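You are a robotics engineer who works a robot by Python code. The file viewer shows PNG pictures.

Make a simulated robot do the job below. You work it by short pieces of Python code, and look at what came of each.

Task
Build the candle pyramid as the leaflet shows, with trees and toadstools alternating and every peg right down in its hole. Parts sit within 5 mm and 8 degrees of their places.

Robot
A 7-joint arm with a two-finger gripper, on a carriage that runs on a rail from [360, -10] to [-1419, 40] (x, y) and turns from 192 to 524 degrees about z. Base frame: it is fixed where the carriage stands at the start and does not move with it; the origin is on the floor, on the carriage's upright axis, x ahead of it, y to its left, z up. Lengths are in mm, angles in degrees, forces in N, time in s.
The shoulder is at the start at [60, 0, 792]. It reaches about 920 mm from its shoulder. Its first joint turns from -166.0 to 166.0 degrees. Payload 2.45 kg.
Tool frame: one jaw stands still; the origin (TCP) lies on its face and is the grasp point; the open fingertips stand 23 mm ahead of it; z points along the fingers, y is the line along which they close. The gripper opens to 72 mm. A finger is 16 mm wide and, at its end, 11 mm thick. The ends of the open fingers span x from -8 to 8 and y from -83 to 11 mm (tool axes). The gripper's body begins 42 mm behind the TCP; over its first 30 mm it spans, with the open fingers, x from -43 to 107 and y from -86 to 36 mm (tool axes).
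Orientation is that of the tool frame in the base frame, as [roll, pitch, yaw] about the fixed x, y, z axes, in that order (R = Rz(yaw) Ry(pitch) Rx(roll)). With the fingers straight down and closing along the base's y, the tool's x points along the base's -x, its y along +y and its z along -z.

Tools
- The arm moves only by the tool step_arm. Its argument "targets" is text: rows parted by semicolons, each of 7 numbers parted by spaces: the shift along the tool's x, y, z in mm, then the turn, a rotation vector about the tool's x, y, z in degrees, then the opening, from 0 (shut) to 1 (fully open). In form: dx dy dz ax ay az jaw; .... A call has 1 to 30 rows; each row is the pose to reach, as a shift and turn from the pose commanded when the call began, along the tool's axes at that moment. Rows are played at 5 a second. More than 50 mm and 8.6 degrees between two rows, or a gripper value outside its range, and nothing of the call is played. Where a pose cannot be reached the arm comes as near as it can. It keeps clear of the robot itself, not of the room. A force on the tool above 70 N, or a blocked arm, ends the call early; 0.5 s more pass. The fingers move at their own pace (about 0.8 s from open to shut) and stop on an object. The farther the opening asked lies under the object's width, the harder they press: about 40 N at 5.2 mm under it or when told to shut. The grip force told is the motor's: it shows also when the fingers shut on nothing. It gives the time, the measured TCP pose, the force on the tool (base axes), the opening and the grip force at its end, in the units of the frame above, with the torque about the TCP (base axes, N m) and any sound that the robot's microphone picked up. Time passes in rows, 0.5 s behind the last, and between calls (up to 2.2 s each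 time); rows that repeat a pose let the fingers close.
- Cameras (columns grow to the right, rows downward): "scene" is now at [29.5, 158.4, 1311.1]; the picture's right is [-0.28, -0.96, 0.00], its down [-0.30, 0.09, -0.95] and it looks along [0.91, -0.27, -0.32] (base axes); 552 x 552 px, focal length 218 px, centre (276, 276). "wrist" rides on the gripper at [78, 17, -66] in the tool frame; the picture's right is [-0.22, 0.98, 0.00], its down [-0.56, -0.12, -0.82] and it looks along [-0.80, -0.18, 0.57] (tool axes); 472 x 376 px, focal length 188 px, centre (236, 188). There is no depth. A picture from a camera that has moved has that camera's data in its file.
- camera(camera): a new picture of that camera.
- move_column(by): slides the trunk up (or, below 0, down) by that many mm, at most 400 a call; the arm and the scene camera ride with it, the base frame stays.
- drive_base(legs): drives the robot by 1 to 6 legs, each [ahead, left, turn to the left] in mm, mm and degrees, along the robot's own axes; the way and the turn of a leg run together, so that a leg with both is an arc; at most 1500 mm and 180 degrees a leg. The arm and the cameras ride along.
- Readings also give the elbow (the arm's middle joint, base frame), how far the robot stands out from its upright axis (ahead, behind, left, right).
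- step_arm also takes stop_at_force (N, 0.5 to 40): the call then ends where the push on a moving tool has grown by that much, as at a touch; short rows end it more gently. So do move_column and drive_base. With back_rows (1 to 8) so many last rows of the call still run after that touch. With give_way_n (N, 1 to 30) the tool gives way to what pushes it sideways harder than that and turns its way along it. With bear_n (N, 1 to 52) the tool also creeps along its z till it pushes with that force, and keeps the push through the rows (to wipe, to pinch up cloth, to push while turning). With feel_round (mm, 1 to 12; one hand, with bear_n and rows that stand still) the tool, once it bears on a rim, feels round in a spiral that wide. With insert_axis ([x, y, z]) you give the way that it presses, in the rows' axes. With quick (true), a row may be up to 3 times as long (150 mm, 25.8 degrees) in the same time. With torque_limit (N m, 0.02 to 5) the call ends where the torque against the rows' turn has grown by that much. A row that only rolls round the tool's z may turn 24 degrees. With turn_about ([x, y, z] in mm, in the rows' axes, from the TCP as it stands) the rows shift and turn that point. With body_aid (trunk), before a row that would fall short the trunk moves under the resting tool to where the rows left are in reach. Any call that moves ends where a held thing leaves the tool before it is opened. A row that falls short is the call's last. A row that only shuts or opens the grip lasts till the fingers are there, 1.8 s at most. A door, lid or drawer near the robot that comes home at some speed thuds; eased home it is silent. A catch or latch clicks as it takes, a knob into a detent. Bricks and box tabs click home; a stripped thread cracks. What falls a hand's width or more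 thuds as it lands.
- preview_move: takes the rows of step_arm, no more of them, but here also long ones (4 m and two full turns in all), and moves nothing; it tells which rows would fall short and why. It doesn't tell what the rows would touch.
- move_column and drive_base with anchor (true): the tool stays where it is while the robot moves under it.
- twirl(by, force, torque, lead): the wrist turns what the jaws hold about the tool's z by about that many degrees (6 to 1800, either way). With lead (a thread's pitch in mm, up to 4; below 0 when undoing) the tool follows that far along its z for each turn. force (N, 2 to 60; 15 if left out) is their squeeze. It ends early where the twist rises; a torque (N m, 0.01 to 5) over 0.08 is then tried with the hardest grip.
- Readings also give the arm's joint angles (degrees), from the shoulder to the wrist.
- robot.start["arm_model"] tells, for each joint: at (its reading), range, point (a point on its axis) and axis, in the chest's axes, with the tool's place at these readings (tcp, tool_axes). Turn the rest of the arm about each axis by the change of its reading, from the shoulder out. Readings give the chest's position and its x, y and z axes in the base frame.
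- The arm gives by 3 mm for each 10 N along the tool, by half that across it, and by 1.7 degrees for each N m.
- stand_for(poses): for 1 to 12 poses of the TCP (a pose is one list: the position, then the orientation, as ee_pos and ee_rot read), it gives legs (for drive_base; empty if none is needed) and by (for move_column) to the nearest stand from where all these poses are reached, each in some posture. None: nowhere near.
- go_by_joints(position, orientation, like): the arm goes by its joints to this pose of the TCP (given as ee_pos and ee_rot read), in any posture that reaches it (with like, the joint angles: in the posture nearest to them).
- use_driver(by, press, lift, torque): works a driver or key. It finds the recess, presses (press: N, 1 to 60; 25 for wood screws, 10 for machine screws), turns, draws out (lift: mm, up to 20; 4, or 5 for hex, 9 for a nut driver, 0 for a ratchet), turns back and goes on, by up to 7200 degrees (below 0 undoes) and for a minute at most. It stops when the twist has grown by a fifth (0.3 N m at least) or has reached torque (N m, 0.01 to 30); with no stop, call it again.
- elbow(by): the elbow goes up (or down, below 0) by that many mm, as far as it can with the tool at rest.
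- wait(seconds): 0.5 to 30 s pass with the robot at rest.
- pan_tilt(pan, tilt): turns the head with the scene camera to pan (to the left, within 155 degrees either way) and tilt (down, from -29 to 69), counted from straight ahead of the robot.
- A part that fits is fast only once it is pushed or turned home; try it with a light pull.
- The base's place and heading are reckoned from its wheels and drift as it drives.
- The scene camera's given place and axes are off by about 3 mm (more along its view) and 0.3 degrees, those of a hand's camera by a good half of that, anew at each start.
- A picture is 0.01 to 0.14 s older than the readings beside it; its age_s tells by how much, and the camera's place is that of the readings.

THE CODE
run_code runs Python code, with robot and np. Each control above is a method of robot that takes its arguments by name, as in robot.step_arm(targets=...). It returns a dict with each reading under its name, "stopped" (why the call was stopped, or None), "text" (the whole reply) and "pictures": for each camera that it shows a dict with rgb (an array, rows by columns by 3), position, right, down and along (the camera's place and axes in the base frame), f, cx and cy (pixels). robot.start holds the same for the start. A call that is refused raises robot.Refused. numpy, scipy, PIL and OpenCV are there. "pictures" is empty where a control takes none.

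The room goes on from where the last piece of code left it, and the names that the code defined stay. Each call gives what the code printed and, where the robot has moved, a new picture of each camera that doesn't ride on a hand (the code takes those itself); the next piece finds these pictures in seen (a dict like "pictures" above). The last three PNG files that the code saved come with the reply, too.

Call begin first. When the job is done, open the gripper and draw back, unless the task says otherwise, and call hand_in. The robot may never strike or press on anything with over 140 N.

Request:
begin()

```text
The code runs in /workdir/runs/start0.
time: 0.0
ee_pos: [376.9, -74.4, 1035.2]
ee_rot: [179.9, 0.0, -179.9]
wrist_force: [0.2, 0.8, 0.4]
moment: [0.04, 0.01, -0.02]
gripper_width: 71.8
grip_force: 0.1
joint angles: [8.6, -5.6, -4.0, 99.2, -33.2, 104.4, -45.4]
elbow: [58.1, -1.5, 1199.3]
trunk travel left (down, up): [-275.0, 315.0]
robot x, y, heading: [2.1, 0.8, -0.1]
stands out: [573.0, 1633.0, 224.0, 218.0]
chest position: [-0.4, 0.2, 791.7]
chest axes: [[1.0, 0.0, 0.0], [0.0, 1.0, 0.0], [0.0, 0.0, 1.0]]
head pan, tilt: [-16.3, 18.5]
at 0 s; pictures: scene
```

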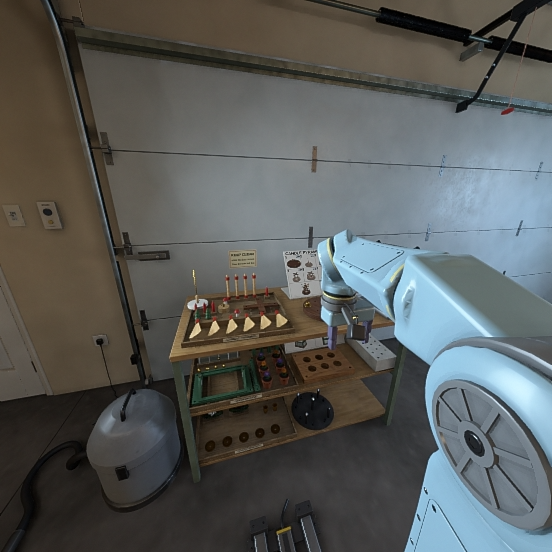

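```python
from PIL import Image
print({k:v for k,v in robot.start.items() if k not in('pictures','text')})
print([x for x in dir(robot) if not x.startswith('_')])
def save(p,name,scale=2,crop=None):
    im=Image.fromarray(np.asarray(p['rgb']).astype(np.uint8))
    if crop: im=im.crop(crop)
    im=im.resize((int(im.width*scale),int(im.height*scale)),Image.LANCZOS)
    im.save(name)
r=robot.camera(camera='wrist')
print(r.keys())
p=r['pictures']['wrist']; print({k:v for k,v in p.items() if k!='rgb'})
save(p,'w.png',2)
save(robot.start['pictures']['scene'],'s.png',4,(160,220,420,460))
```

```text
{'stopped': None, 'time': 0.0, 'ee_pos': [376.9, -74.4, 1035.2], 'ee_rot': [179.9, 0.0, -179.9], 'wrist_force': [0.2, 0.8, 0.4], 'moment': [0.04, 0.01, -0.02], 'gripper_width': 71.8, 'grip_force': 0.1, 'joint angles': [8.6, -5.6, -4.0, 99.2, -33.2, 104.4, -45.4], 'elbow': [58.1, -1.5, 1199.3], 'trunk travel left (down, up)': [-275.0, 315.0], 'robot x, y, heading': [2.1, 0.8, -0.1], 'stands out': [573.0, 1633.0, 224.0, 218.0], 'chest position': [-0.4, 0.2, 791.7], 'chest axes': [[1.0, 0.0, 0.0], [0.0, 1.0, 0.0], [0.0, 0.0, 1.0]], 'head pan, tilt': [-16.3, 18.5], 'arm_model': {'at': [8.58, -5.59, -4.01, 99.22, -33.21, 104.41, -45.37], 'range': [[-164.0, 164.0], [-84.0, 118.0], [-147.0, 147.0], [2.0, 147.0], [-164.0, 164.0], [-164.0, 164.0], [-172.0, 172.0]], 'point': [[60.0, 0.0, -168.4], [60.0, 0.0, 0.0], [48.3, 1.8, 121.2], [58.1, -2.4, 407.7], [161.4, -25.7, 439.3], [376.1, -73.4, 425.3], [376.1, -73.4, 355.3]], 'axis': [[0.0, 0.0, -1.0], [0.1491, 0.9888, 0.0], [-0.0964, 0.0145, 0.9952], [0.2176, 0.976, 0.0068], [0.9742, -0.2167, -0.0635], [0.6162, 0.6084, -0.5002], [0.0001, 0.0, -1.0]], 'slides': [False, False, False, False, False, False, False], 'tcp': [376.1, -73.4, 243.7], 'tool_axes':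 [[-1.0, -0.0001, -0.0001], [-0.0001, 1.0, 0.0], [0.0001, 0.0, -1.0]]}}
['Refused', 'start']
dict_keys(['stopped', 'text', 'taken', 'pictures'])
{'position': array([ 299.6,  -56.1, 1101.1]), 'right': array([2.173e-01, 9.762e-01, 2.000e-04]), 'down': array([ 0.561 , -0.125 ,  0.8184]), 'along': array([ 0.7988, -0.1777, -0.5747]), 'f': 188.0, 'cx': 236.0, 'cy': 188.0, 'age_s': 0.028}
at 0 s; pictures: w.png, s.png
```

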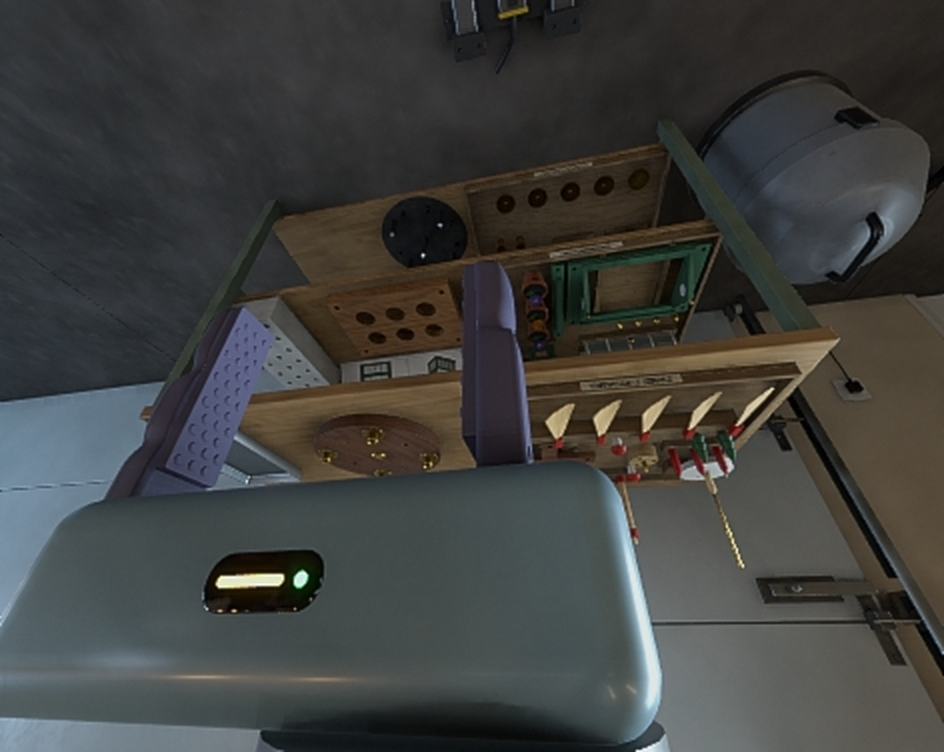

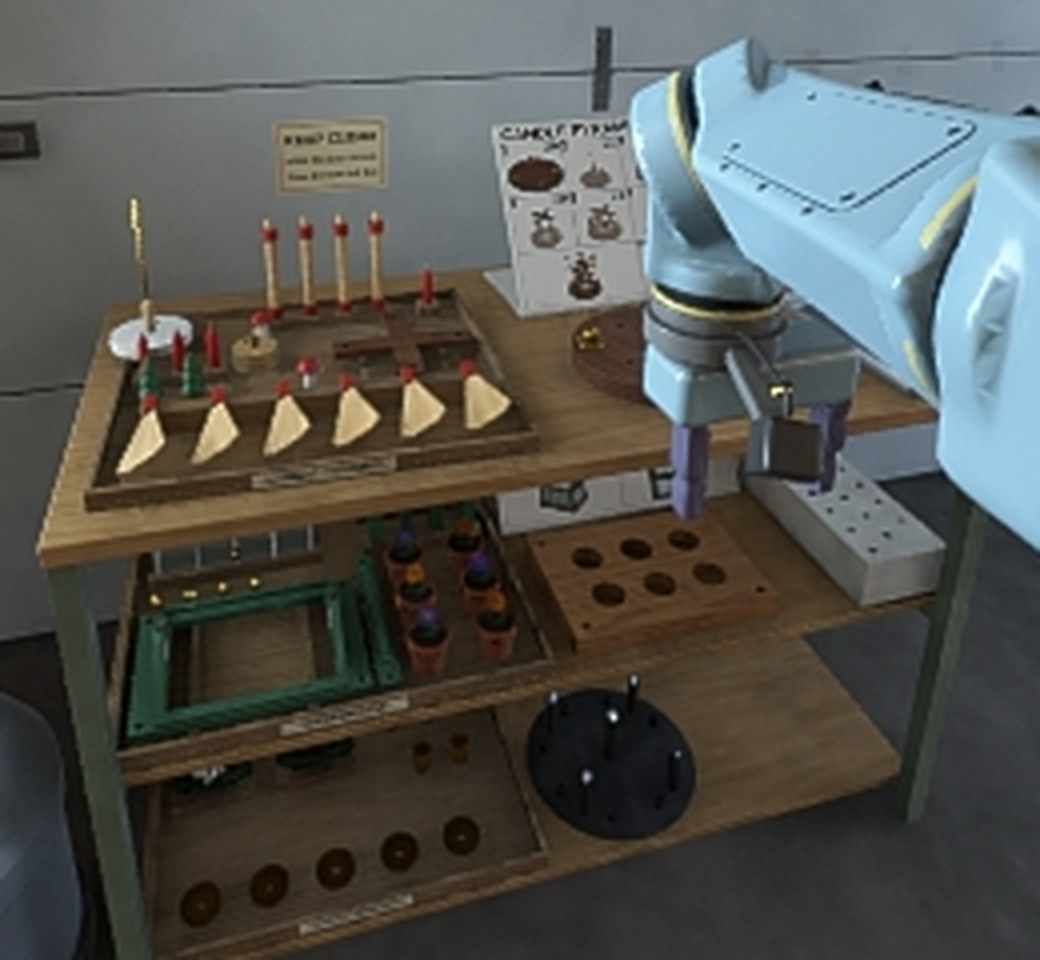

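```python
from scipy.spatial.transform import Rotation as Rot
def ray(p,u,v):
    d=np.array(p['along'])+np.array(p['right'])*(u-p['cx'])/p['f']+np.array(p['down'])*(v-p['cy'])/p['f']
    return np.array(p['position'],float),d/np.linalg.norm(d)
def tri(obs):
    A=np.zeros((3,3));b=np.zeros(3)
    rs=[ray(*o) for o in obs]
    for o,d in rs:
        M=np.eye(3)-np.outer(d,d);A+=M;b+=M@o
    x=np.linalg.solve(A,b)
    return x.round(1),[round(float(np.linalg.norm(np.cross(x-o,d))),1) for o,d in rs]
def onz(p,u,v,z):
    o,d=ray(p,u,v); return (o+d*(z-o[2])/d[2]).round(1)
def proj(p,X):
    d=np.array(X,float)-np.array(p['position'])
    z=d@np.array(p['along'])
    return np.array([p['cx']+p['f']*(d@np.array(p['right']))/z,p['cy']+p['f']*(d@np.array(p['down']))/z])
S0=robot.start['pictures']['scene'];W0=p
print(tri([(S0,160+40/4,220+549/4),(W0,837/2,338/2)]))
print(tri([(S0,160+134/4,220+200/4),(W0,742/2,567/2)]))
print(tri([(S0,160+588/4,220+338/4),(W0,430/2,460/2)]))
```

```text
(array([794.7, 350.2, 760.2]), [0.4, 0.4])
(array([1157.1,  262.2,  990.8]), [0.5, 0.5])
(array([1008.8, -303.4,  791.3]), [1.2, 1.2])
at 0 s; pictures: none, as the robot has not moved
```

```python
def show(r):
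    print({k:r[k] for k in ('stopped','time','ee_pos','ee_rot','wrist_force','moment','gripper_width','grip_force','joint angles','robot x, y, heading') if k in r})
r=robot.drive_base(legs=[[300,0,0]]); print(r['text'])
r=robot.pan_tilt(pan=-10,tilt=32); show(r)
S1=robot.camera(camera='scene')['pictures']['scene']
W1=robot.camera(camera='wrist')['pictures']['wrist']
save(S1,'s.png',3,(100,120,450,420)); save(W1,'w.png',2)
```

```text
time: 2.3
ee_pos: [682.1, -85.0, 1034.6]
ee_rot: [-180.0, 0.1, 179.7]
wrist_force: [0.8, -0.3, -0.5]
moment: [0.02, -0.01, 0.01]
gripper_width: 71.8
grip_force: 0.0
joint angles: [8.6, -5.6, -4.0, 99.2, -33.2, 104.4, -45.4]
elbow: [361.1, -10.7, 1198.9]
trunk travel left (down, up): [-275.0, 315.0]
robot x, y, heading: [305.8, -5.8, -0.1]
stands out: [441.0, 1939.0, 224.0, 218.0]
chest position: [307.1, -8.8, 793.1]
chest axes: [[1.0, -0.0061, 0.0], [0.0061, 1.0, -0.0001], [0.0, 0.0001, 1.0]]
head pan, tilt: [-16.3, 18.5]
{'stopped': None, 'time': 3.4, 'ee_pos': [683.7, -84.0, 1036.0], 'ee_rot': [-180.0, 0.1, 179.7], 'wrist_force': [1.0, -0.3, -0.3], 'moment': [0.0, 0.01, -0.01], 'gripper_width': 71.8, 'grip_force': 0.1, 'joint angles': [8.6, -5.6, -4.0, 99.2, -33.2, 104.4, -45.4], 'robot x, y, heading': [308.0, -9.0, -0.5]}
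at 3 s; pictures: scene, s.png, w.png
```

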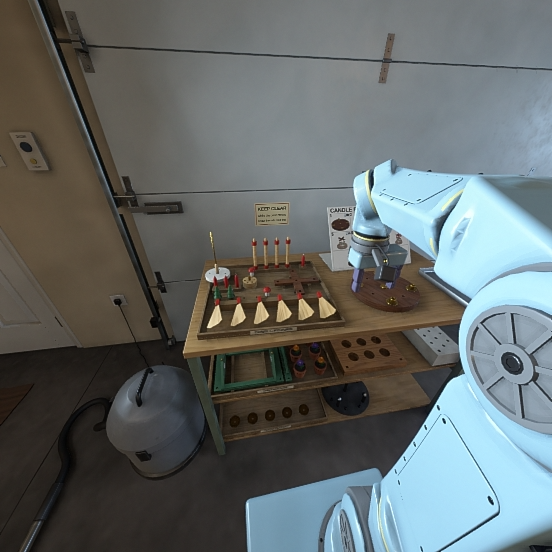

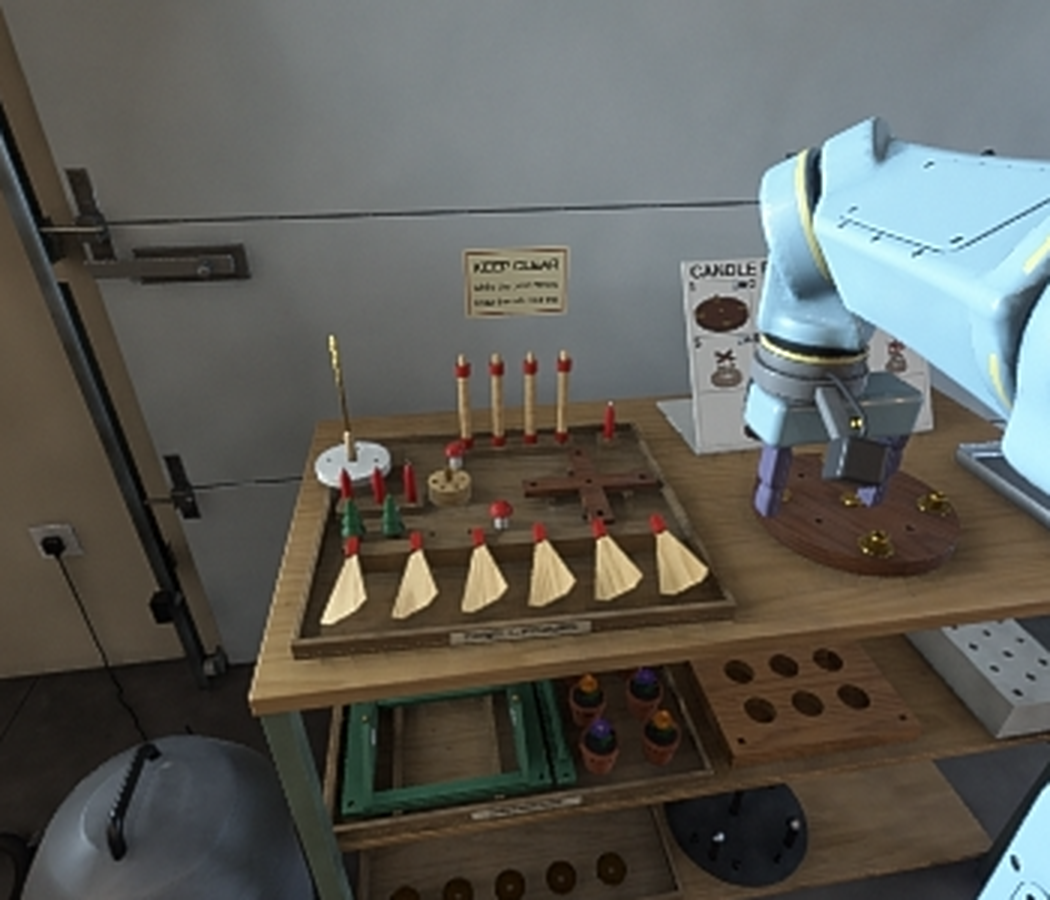

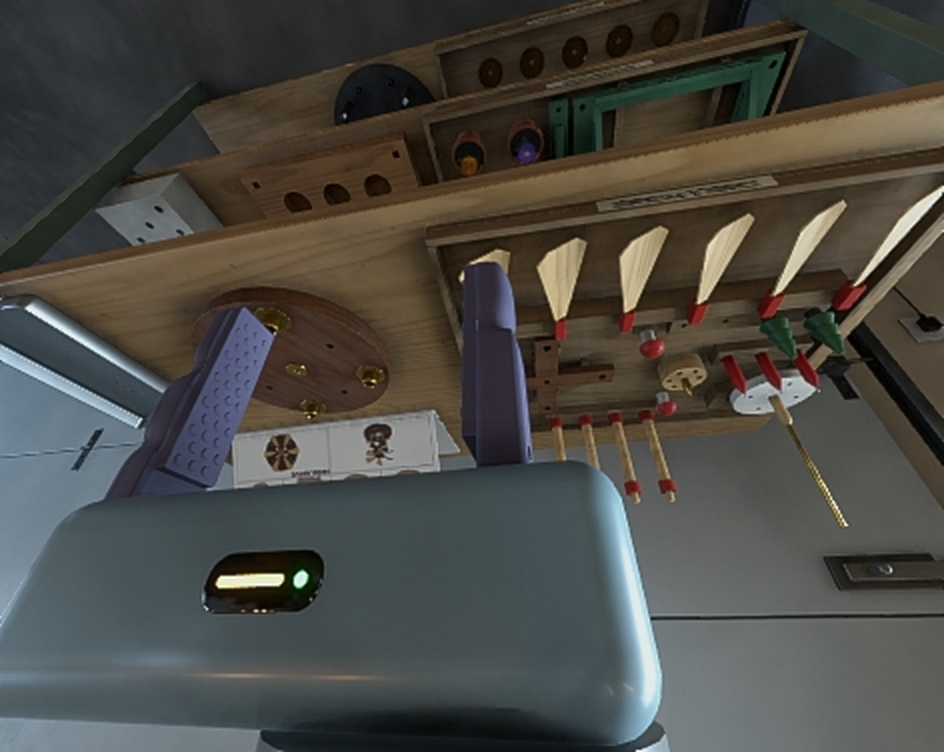

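```python
def s1(u,v): return (S1,100+u/3,120+v/3)
def w1(u,v): return (W1,u/2,v/2)
print('shaft top',tri([s1(332,337),w1(845,525)]))
print('pillar',tri([s1(462,355),w1(672,501)]))
print('toad',tri([s1(501,509),w1(652,349)]))
print('cup',tri([s1(876,540),w1(272,322)]))
print('tray corner',tri([s1(735,603),w1(427,232)]))
print('leaflet bl',tri([s1(697,453),w1(436,411)]))
r=robot.drive_base(legs=[[60,0,0]]); print(r['text'])
r=robot.move_column(by=150); print(r['text'])
```

```text
shaft top (array([1162.3,  262.7,  990.8]), [0.7, 0.7])
pillar (array([1210.6,   95.1,  936.2]), [2.0, 2.0])
toad (array([1013.8,   71.8,  803.2]), [1.4, 1.4])
cup (array([ 854.5, -347.8,  816.1]), [1.8, 1.8])
tray corner (array([ 800.1, -150.8,  798.4]), [3.1, 3.1])
leaflet bl (array([1149. , -255. ,  774.5]), [2.9, 2.9])
time: 4.5
ee_pos: [732.6, -84.4, 1035.9]
ee_rot: [-180.0, 0.1, 179.8]
wrist_force: [0.2, 0.1, -0.3]
moment: [0.0, -0.01, 0.02]
gripper_width: 71.8
grip_force: 0.3
joint angles: [8.6, -5.6, -4.0, 99.2, -33.2, 104.4, -45.4]
elbow: [418.4, -13.0, 1198.8]
trunk travel left (down, up): [-275.0, 315.0]
robot x, y, heading: [357.1, -7.5, 0.0]
stands out: [441.0, 1990.0, 224.0, 218.0]
chest position: [357.4, -10.9, 792.5]
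chest axes: [[1.0, -0.0043, -0.0002], [0.0043, 1.0, 0.0001], [0.0002, -0.0001, 1.0]]
head pan, tilt: [-10.0, 32.0]
time: 6.9
ee_pos: [732.7, -84.2, 1185.6]
ee_rot: [-180.0, 0.1, 179.8]
wrist_force: [-0.6, 0.7, 0.7]
moment: [0.02, 0.01, -0.03]
gripper_width: 71.8
grip_force: 0.1
joint angles: [8.6, -5.6, -4.0, 99.3, -33.2, 104.4, -45.3]
elbow: [413.7, -12.3, 1349.1]
trunk travel left (down, up): [-425.0, 165.0]
robot x, y, heading: [357.0, -7.5, 0.0]
stands out: [441.0, 1990.0, 224.0, 218.0]
chest position: [357.7, -9.2, 941.4]
chest axes: [[1.0, -0.0043, 0.0], [0.0043, 1.0, 0.0], [0.0, 0.0, 1.0]]
head pan, tilt: [-10.0, 32.0]
at 7 s; pictures: scene
```

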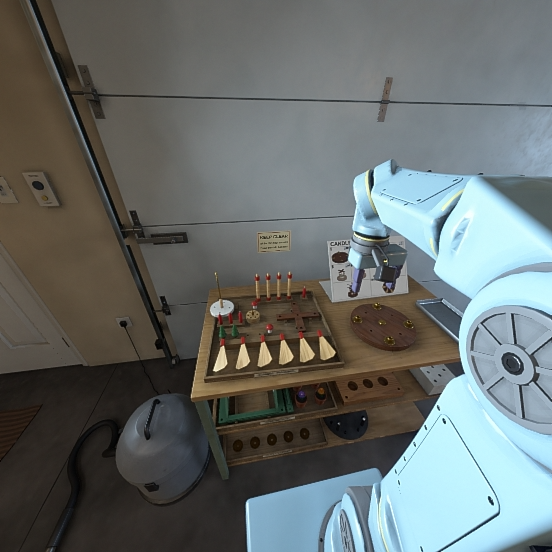

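```python
R0=np.diag([-1.,1,-1])
def Rz(a): return Rot.from_euler('z',a,degrees=True).as_matrix()
def Ry(a): return Rot.from_euler('y',a,degrees=True).as_matrix()
def Rx(a): return Rot.from_euler('x',a,degrees=True).as_matrix()
def RR(yaw=0,tilt=0,roll=0): return Rz(yaw)@Ry(-tilt)@R0@Rz(roll)
def eul(R): return Rot.from_matrix(R).as_euler('xyz',degrees=True)
def Rof(e): return Rot.from_euler('xyz',e,degrees=True).as_matrix()
class St: pass
st=St(); st.jaw=1.0
def upd(r):
    st.r=r; st.p=np.array(r['ee_pos'],float); st.R=Rof(r['ee_rot']); st.q=np.array(r['joint angles']); return r
upd(r)
def mkrows(way,p0,Rs,step=40,astep=7.5,jaw0=None):
    # way: list of (p,R,jaw)
    rows=[];pp=np.array(p0,float);Rp=Rs
    for (p,R,j) in way:
        p=np.array(p,float)
        rv=Rot.from_matrix(Rp.T@R).as_rotvec()
        n=max(1,int(np.ceil(np.linalg.norm(p-pp)/step)),int(np.ceil(np.degrees(np.linalg.norm(rv))/astep)))
        for i in range(1,n+1):
            pi=pp+(p-pp)*i/n; Ri=Rp@Rot.from_rotvec(rv*i/n).as_matrix()
            rows.append((pi,Ri,j))
        pp=p;Rp=R
    return rows
def fmt(rows,p0,Rs):
    out=[]
    for (p,R,j) in rows:
        d=Rs.T@(p-p0); a=np.degrees(Rot.from_matrix(Rs.T@R).as_rotvec())
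        out.append(' '.join('%.3f'%x for x in list(d)+list(a))+' %.4f'%j)
    return '; '.join(out)
def prev(p,R):
    rows=[(np.array(p,float),R,st.jaw)]
    return robot.preview_move(targets=fmt(rows,st.p,st.R))['text']
def go(p=None,R=None,jaw=None,step=40,astep=7.5,**kw):
    if p is None:p=st.p
    if R is None:R=st.R
    if jaw is not None: st.jaw=jaw
    while True:
        rows=mkrows([(p,R,st.jaw)],st.p,st.R,step,astep)
        r=upd(robot.step_arm(targets=fmt(rows[:22],st.p,st.R),**kw))
        if len(rows)<=22 or r['stopped']: break
    if r['stopped']: print('STOPPED',r['stopped'])
    return r
def wcam(): return robot.camera(camera='wrist')['pictures']['wrist']
def scam(): return robot.camera(camera='scene')['pictures']['scene']
print(prev([1000,-380,1020],RR(0,30)))
```

```text
every row is in reach
at 7 s; pictures: scene
```

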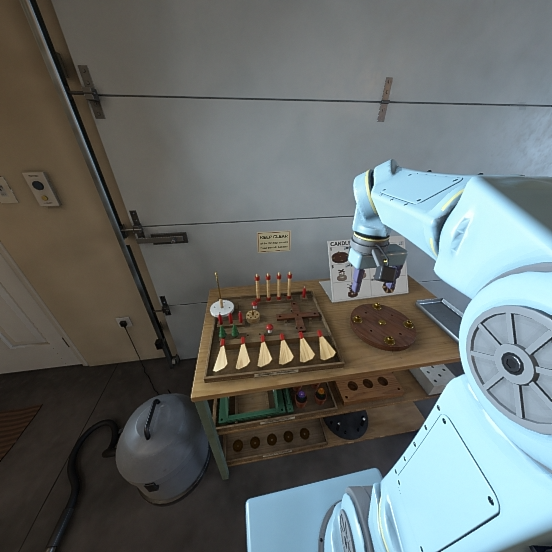

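```python
show(go([1000,-380,1060],RR(0,40)))
W=wcam()
def saver(p,name,scale=2,crop=None):
    im=Image.fromarray(np.asarray(p['rgb']).astype(np.uint8))
    if crop: im=im.crop(crop)
    im=im.resize((int(im.width*scale),int(im.height*scale)),Image.LANCZOS).rotate(180)
    im.save(name)
saver(W,'w.png',2.5)
```

```text
{'stopped': None, 'time': 10.0, 'ee_pos': [1004.6, -382.8, 1061.2], 'ee_rot': [180.0, 40.1, -179.9], 'wrist_force': [0.4, 0.1, 0.3], 'moment': [-0.02, 0.02, 0.01], 'gripper_width': 71.8, 'grip_force': 0.0, 'joint angles': [35.6, 37.3, -4.8, 66.9, 21.7, 56.8, -72.2], 'robot x, y, heading': [357.0, -7.5, 0.0]}
at 10 s; pictures: scene, w.png
```

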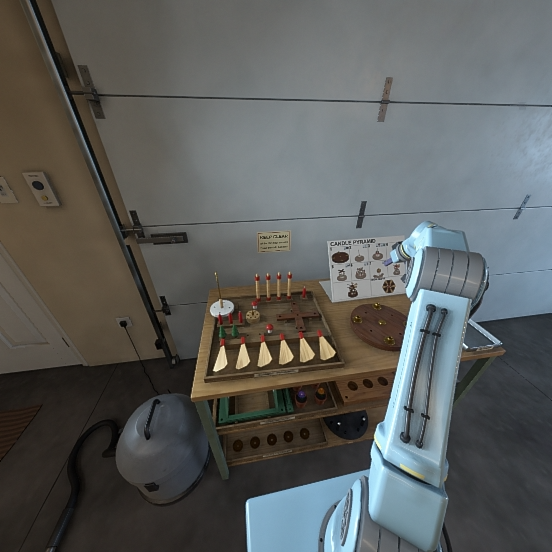

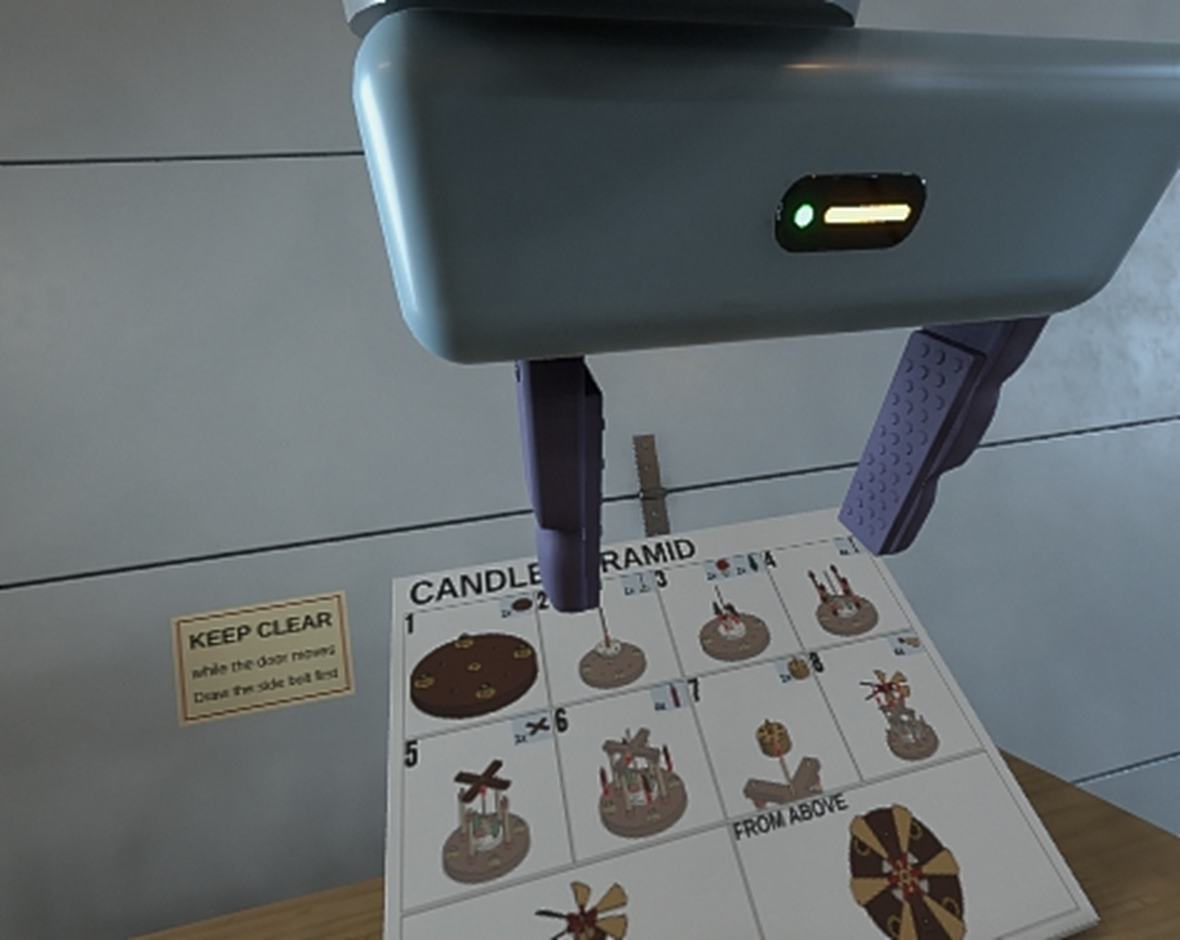

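```python
S2=scam()
def wr(p,u,v,sc=2.5): return (p,472-u/sc,376-v/sc)
save(S2,'s.png',6,(310,220,450,360))
print(tri([(S2,328,241),wr(W,393,579)]))
print(tri([(S2,403,236),wr(W,838,509)]))
print(tri([(S2,408,294),wr(W,1100,920)]))
print(W['position'])
show(upd(robot.wait(seconds=0.5)))
```

```text
(array([1311.2, -264.3, 1024.1]), [0.8, 0.8])
(array([1301.3, -662.9, 1024.9]), [1.0, 1.0])
(array([1189.6, -714.2,  734.9]), [4.3, 4.3])
[ 903.6 -364.3 1060.7]
{'stopped': None, 'time': 10.5, 'ee_pos': [1004.5, -383.0, 1060.9], 'ee_rot': [179.9, 40.0, -179.9], 'wrist_force': [0.3, -0.1, 0.1], 'moment': [0.0, 0.01, -0.04], 'gripper_width': 71.8, 'grip_force': 0.0, 'joint angles': [35.6, 37.3, -4.8, 66.9, 21.7, 56.8, -72.2], 'robot x, y, heading': [357.0, -7.5, 0.0]}
at 11 s; pictures: scene, s.png
```

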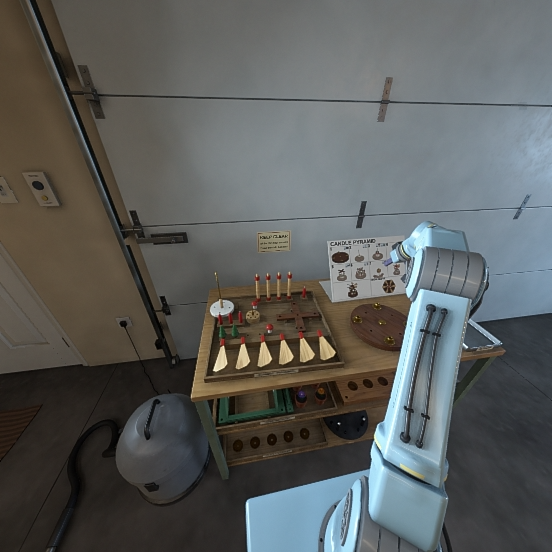

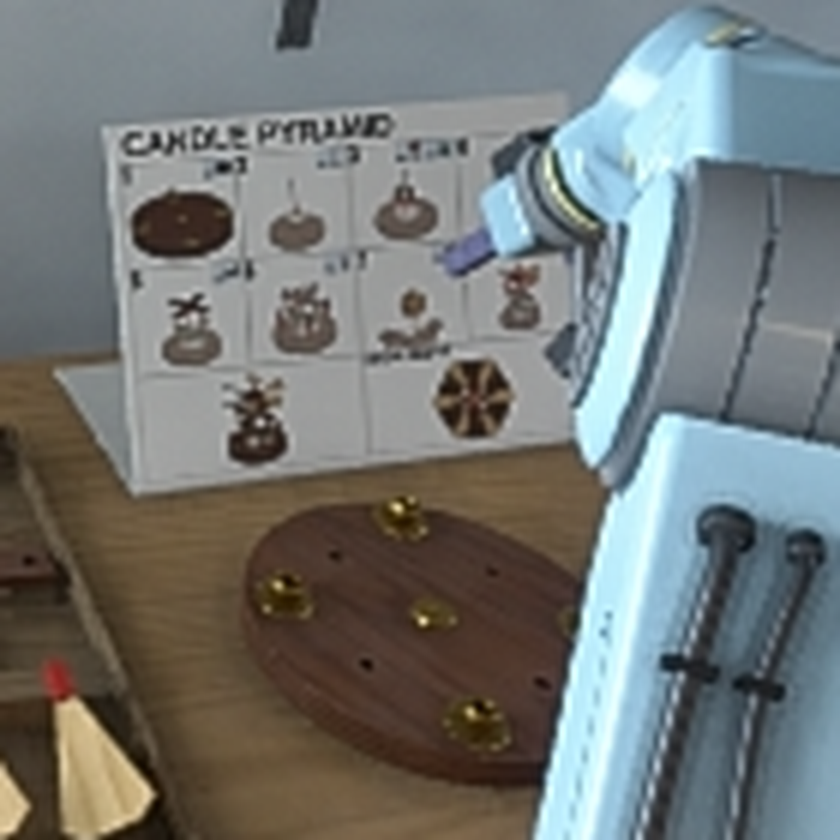

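```python
show(upd(robot.move_column(by=80)))
t=[1130,-370,990];R=RR(-5,42)
print(prev(t,R))
show(go(t,R))
WL1=wcam(); saver(WL1,'w.png',2.5)
def rectify(p,O,U,V,w,h,sc,name):
    import cv2
    O,U,V=[np.array(a,float) for a in (O,U,V)]
    uu,vv=np.meshgrid(np.arange(int(w*sc))/sc,np.arange(int(h*sc))/sc)
    X=O+uu[...,None]*U+vv[...,None]*V-np.array(p['position'])
    z=X@np.array(p['along']); z=np.where(z<1,1e-3,z)
    mx=p['cx']+p['f']*(X@np.array(p['right']))/z-0.5; my=p['cy']+p['f']*(X@np.array(p['down']))/z-0.5
    im=cv2.remap(np.asarray(p['rgb']).astype(np.uint8),mx.astype(np.float32),my.astype(np.float32),cv2.INTER_CUBIC)
    if name: Image.fromarray(im).save(name)
    return im
LV=np.array([-125,0,-265.]);LV/=np.linalg.norm(LV)
rectify(WL1,[1311,-254,1024],[-0.025,-1,0],LV,420,310,3,'l.png');
```

```text
{'stopped': None, 'time': 12.0, 'ee_pos': [1005.1, -383.3, 1139.8], 'ee_rot': [-180.0, 40.2, -179.9], 'wrist_force': [0.0, -0.3, 0.0], 'moment': [-0.02, 0.01, 0.02], 'gripper_width': 71.8, 'grip_force': 0.1, 'joint angles': [35.4, 37.4, -5.3, 66.9, 22.2, 56.8, -72.6], 'robot x, y, heading': [357.0, -7.5, 0.0]}
every row is in reach
{'stopped': None, 'time': 13.5, 'ee_pos': [1127.4, -370.8, 990.4], 'ee_rot': [180.0, 41.7, 174.8], 'wrist_force': [-0.5, -0.6, 0.4], 'moment': [-0.02, -0.04, -0.03], 'gripper_width': 71.8, 'grip_force': 0.2, 'joint angles': [27.8, 59.2, -6.8, 50.4, 26.8, 42.9, -59.4], 'robot x, y, heading': [357.0, -7.5, -0.1]}
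at 13 s; pictures: scene, w.png, l.png
```

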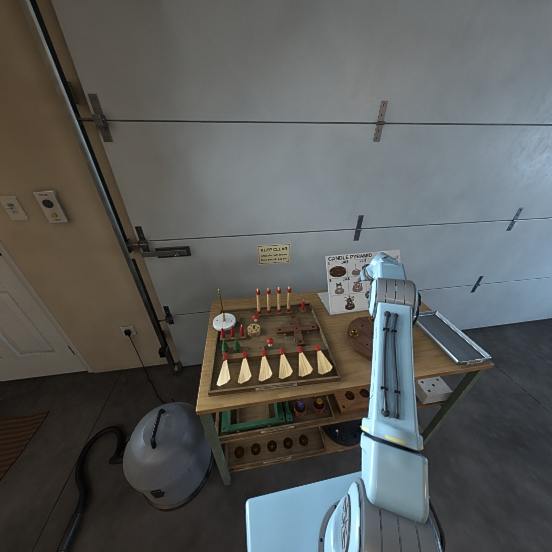

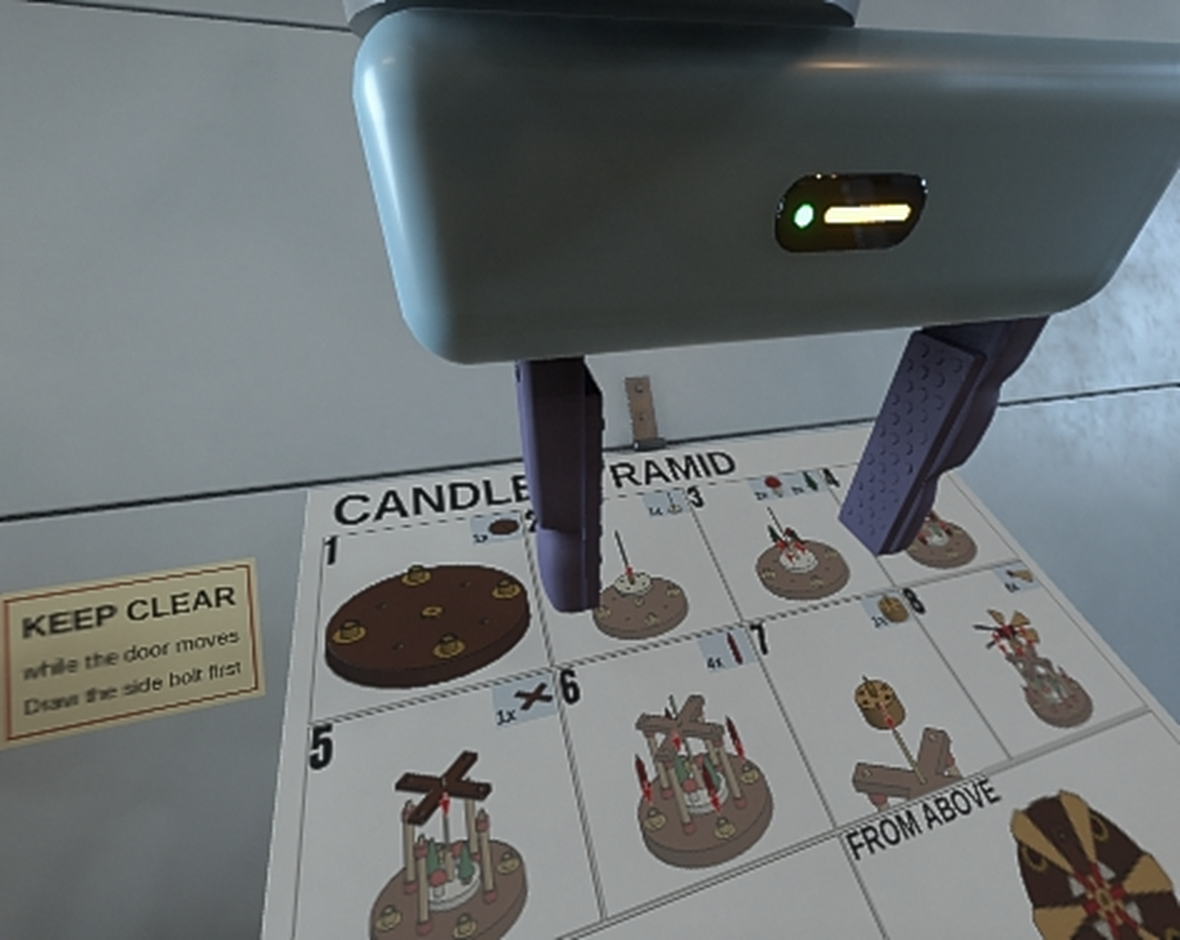

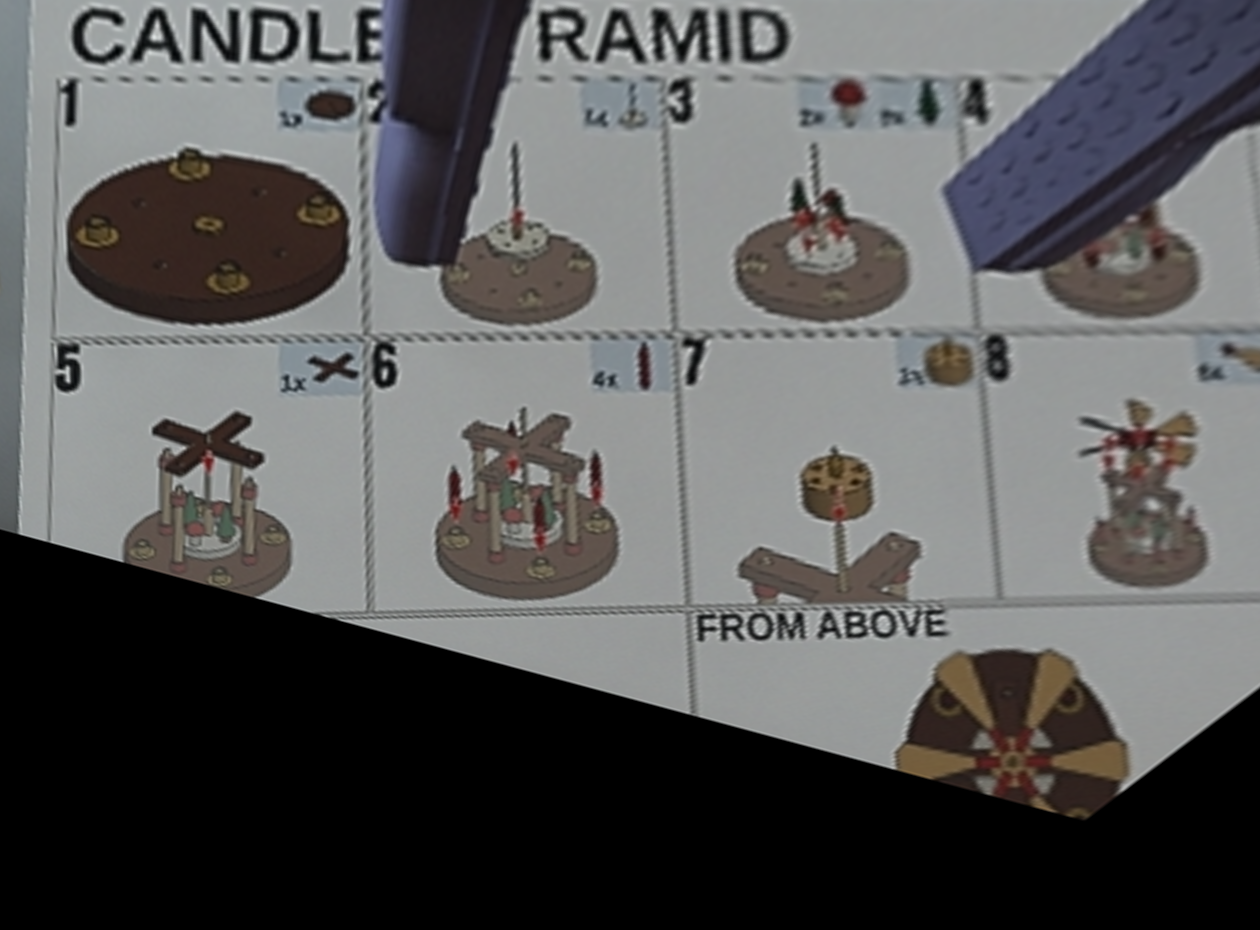

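```python
t=[1105,-490,960];R=RR(-25,42)
print(prev(t,R))
show(go(t,R))
WL2=wcam()
rectify(WL2,[1311,-254,1024],[-0.025,-1,0],LV,420,310,3,'l.png');
t=[1085,-440,900];R=RR(-10,25)
print(prev(t,R))
show(go(t,R))
WL3=wcam(); saver(WL3,'w.png',2.5)
rectify(WL3,[1311,-254,1024],[-0.025,-1,0],LV,420,310,3,'l2.png');
```

```text
every row is in reach
{'stopped': None, 'time': 14.9, 'ee_pos': [1105.2, -489.6, 962.5], 'ee_rot': [180.0, 41.9, 155.0], 'wrist_force': [0.2, 1.1, 0.7], 'moment': [0.0, 0.02, 0.03], 'gripper_width': 71.8, 'grip_force': 0.2, 'joint angles': [31.6, 70.4, -19.0, 32.3, 24.2, 46.1, -38.9], 'robot x, y, heading': [357.0, -7.5, 0.0]}
every row is in reach
{'stopped': None, 'time': 16.3, 'ee_pos': [1087.5, -439.6, 897.8], 'ee_rot': [-179.8, 25.1, 170.1], 'wrist_force': [-0.3, -0.4, -0.4], 'moment': [0.02, 0.02, 0.01], 'gripper_width': 71.8, 'grip_force': 0.0, 'joint angles': [30.8, 74.5, -18.2, 28.9, 14.3, 66.4, -53.8], 'robot x, y, heading': [357.0, -7.5, 0.0]}
at 16 s; pictures: scene, l.png, w.png, l2.png
```

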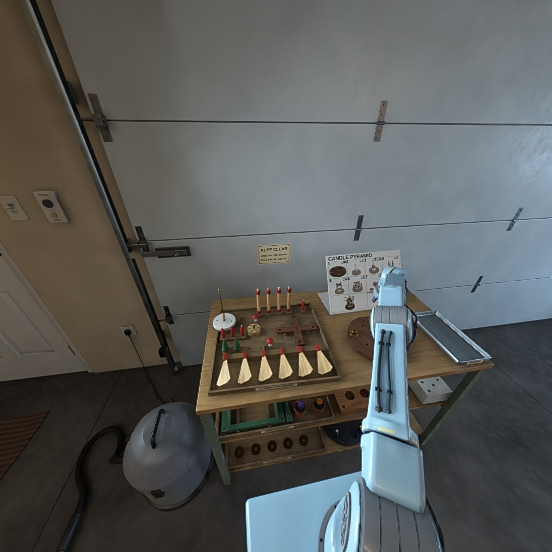

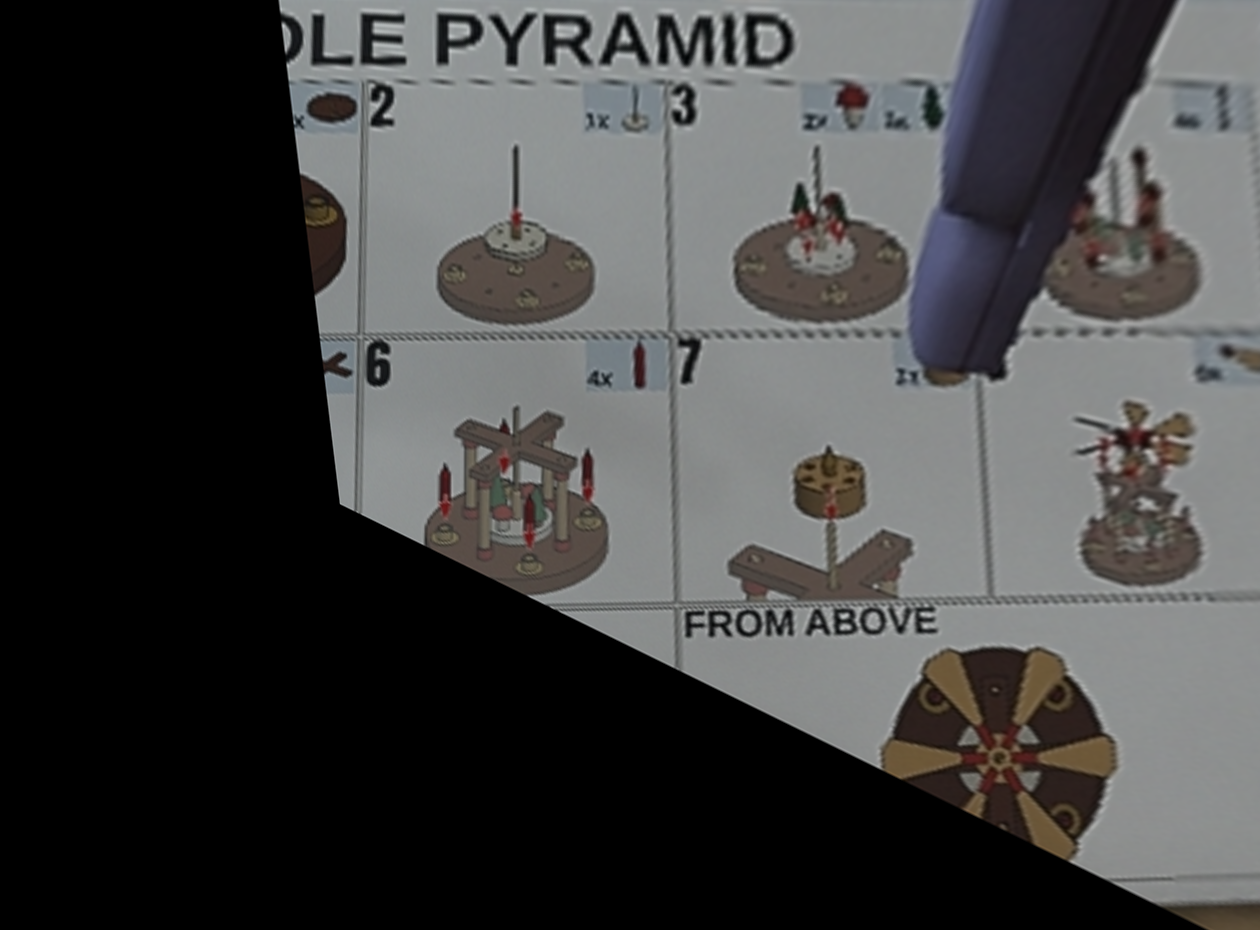

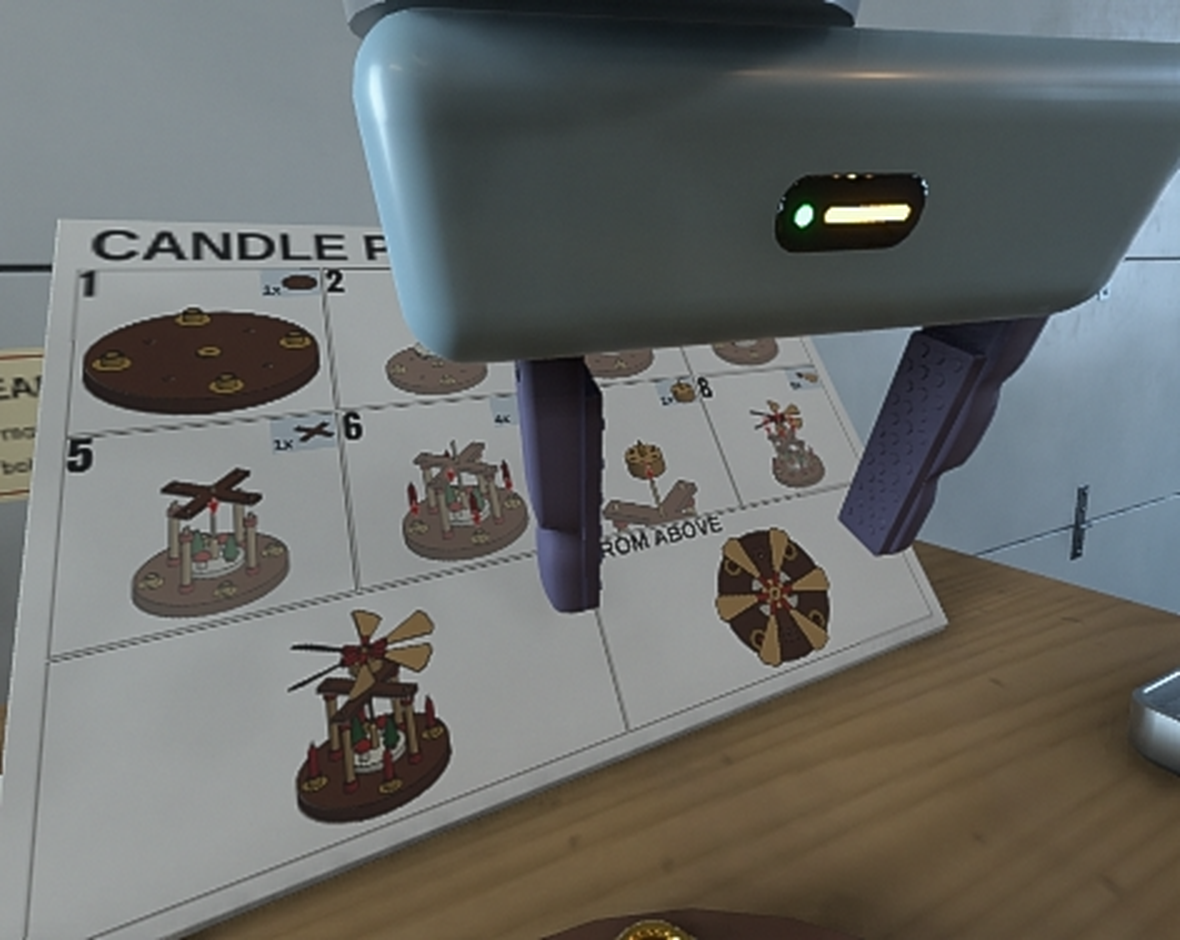

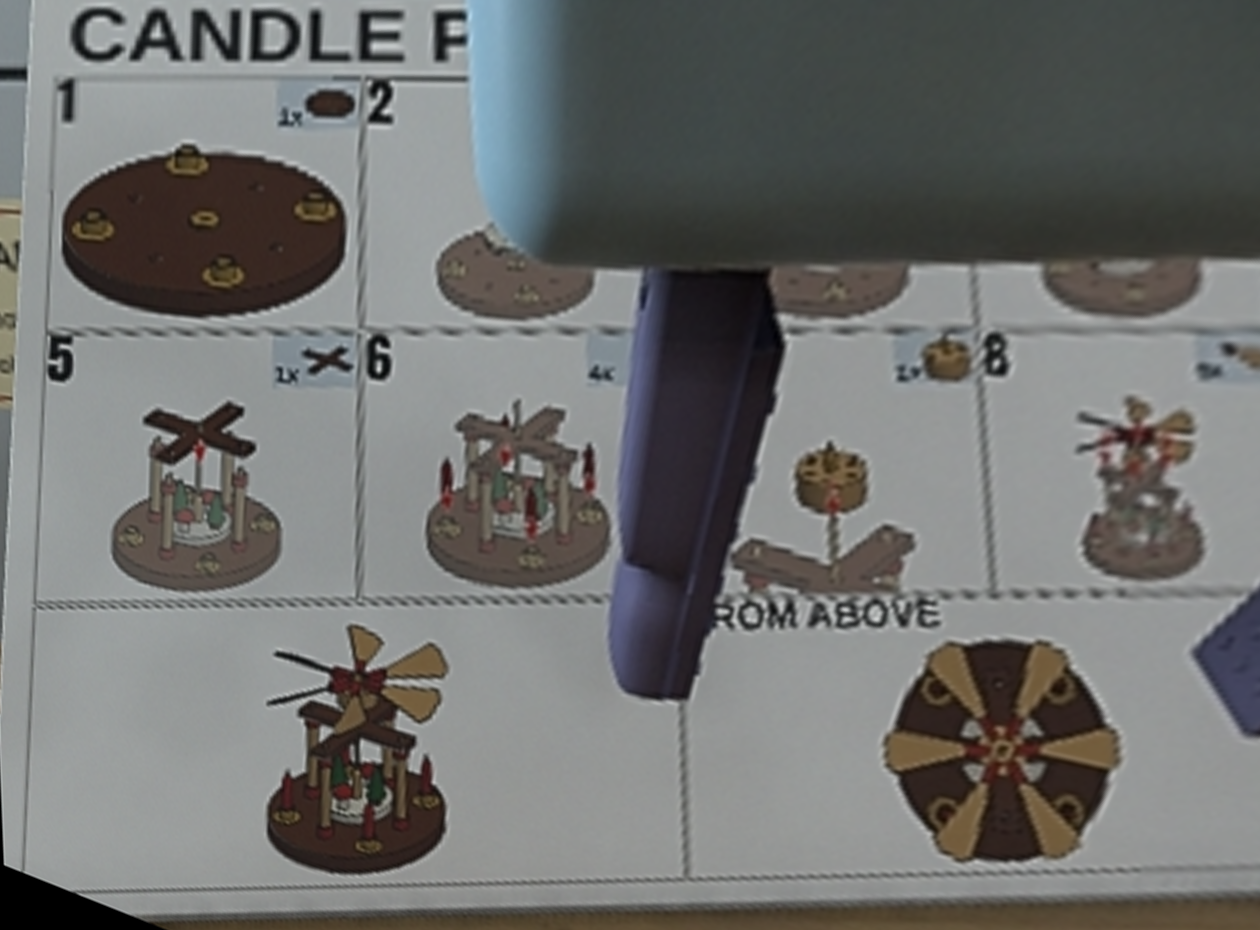

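```python
LOG={}
def snap(name,sc=2.5,out=None):
    p=wcam(); p['tp']=st.p.copy(); p['tR']=st.R.copy(); p['q']=st.q.copy(); LOG[name]=p
    if out: saver(p,out,sc)
    return p
def goc(p=None,R=None,jaw=None,tol=0.5,n=3,**kw):
    p=st.p.copy() if p is None else np.array(p,float)
    R=st.R.copy() if R is None else R
    r=go(p,R,jaw,**kw)
    for i in range(n):
        if r['stopped']: break
        e=np.linalg.norm(st.p-p); ea=np.degrees(np.linalg.norm(Rot.from_matrix(st.R.T@R).as_rotvec()))
        if e<tol and ea<0.3: break
        r=go(p,R,**kw)
    return r
show(go([1060,-340,880],RR(0,15))); snap('L4'); 
rectify(LOG['L4'],np.array([1311,-254,1024])+LV*180+np.array([0,-50,0]),[-0.025,-1,0],LV,130,130,8,'l2.png');
show(go([900,-400,930],RR(0,-20))); snap('B1',out='w.png')
show(go([900,-330,900],RR(-30,-10))); snap('B2',out='w2.png')
```

```text
{'stopped': None, 'time': 17.9, 'ee_pos': [1057.6, -337.6, 877.6], 'ee_rot': [180.0, 15.2, -179.9], 'wrist_force': [0.4, -0.5, -0.3], 'moment': [0.01, 0.0, 0.01], 'gripper_width': 71.8, 'grip_force': 0.0, 'joint angles': [21.3, 63.0, -17.3, 57.3, 14.0, 59.1, -60.9], 'robot x, y, heading': [357.0, -7.5, 0.0]}
{'stopped': None, 'time': 19.4, 'ee_pos': [902.0, -403.4, 932.4], 'ee_rot': [-179.9, -20.0, 179.7], 'wrist_force': [1.0, -0.4, 0.0], 'moment': [0.01, -0.01, 0.0], 'gripper_width': 71.8, 'grip_force': 0.0, 'joint angles': [23.1, 60.7, -30.0, 56.9, -17.5, 98.4, -76.1], 'robot x, y, heading': [357.0, -7.5, 0.0]}
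{'stopped': None, 'time': 20.9, 'ee_pos': [899.3, -329.2, 900.1], 'ee_rot': [179.9, -10.4, 150.1], 'wrist_force': [0.5, -0.5, 0.5], 'moment': [-0.03, 0.04, 0.0], 'gripper_width': 71.8, 'grip_force': 0.1, 'joint angles': [15.0, 54.2, -32.9, 79.1, 5.4, 77.6, -44.9], 'robot x, y, heading': [357.0, -7.5, 0.0]}
at 21 s; pictures: scene, l2.png, w.png, w2.png
```

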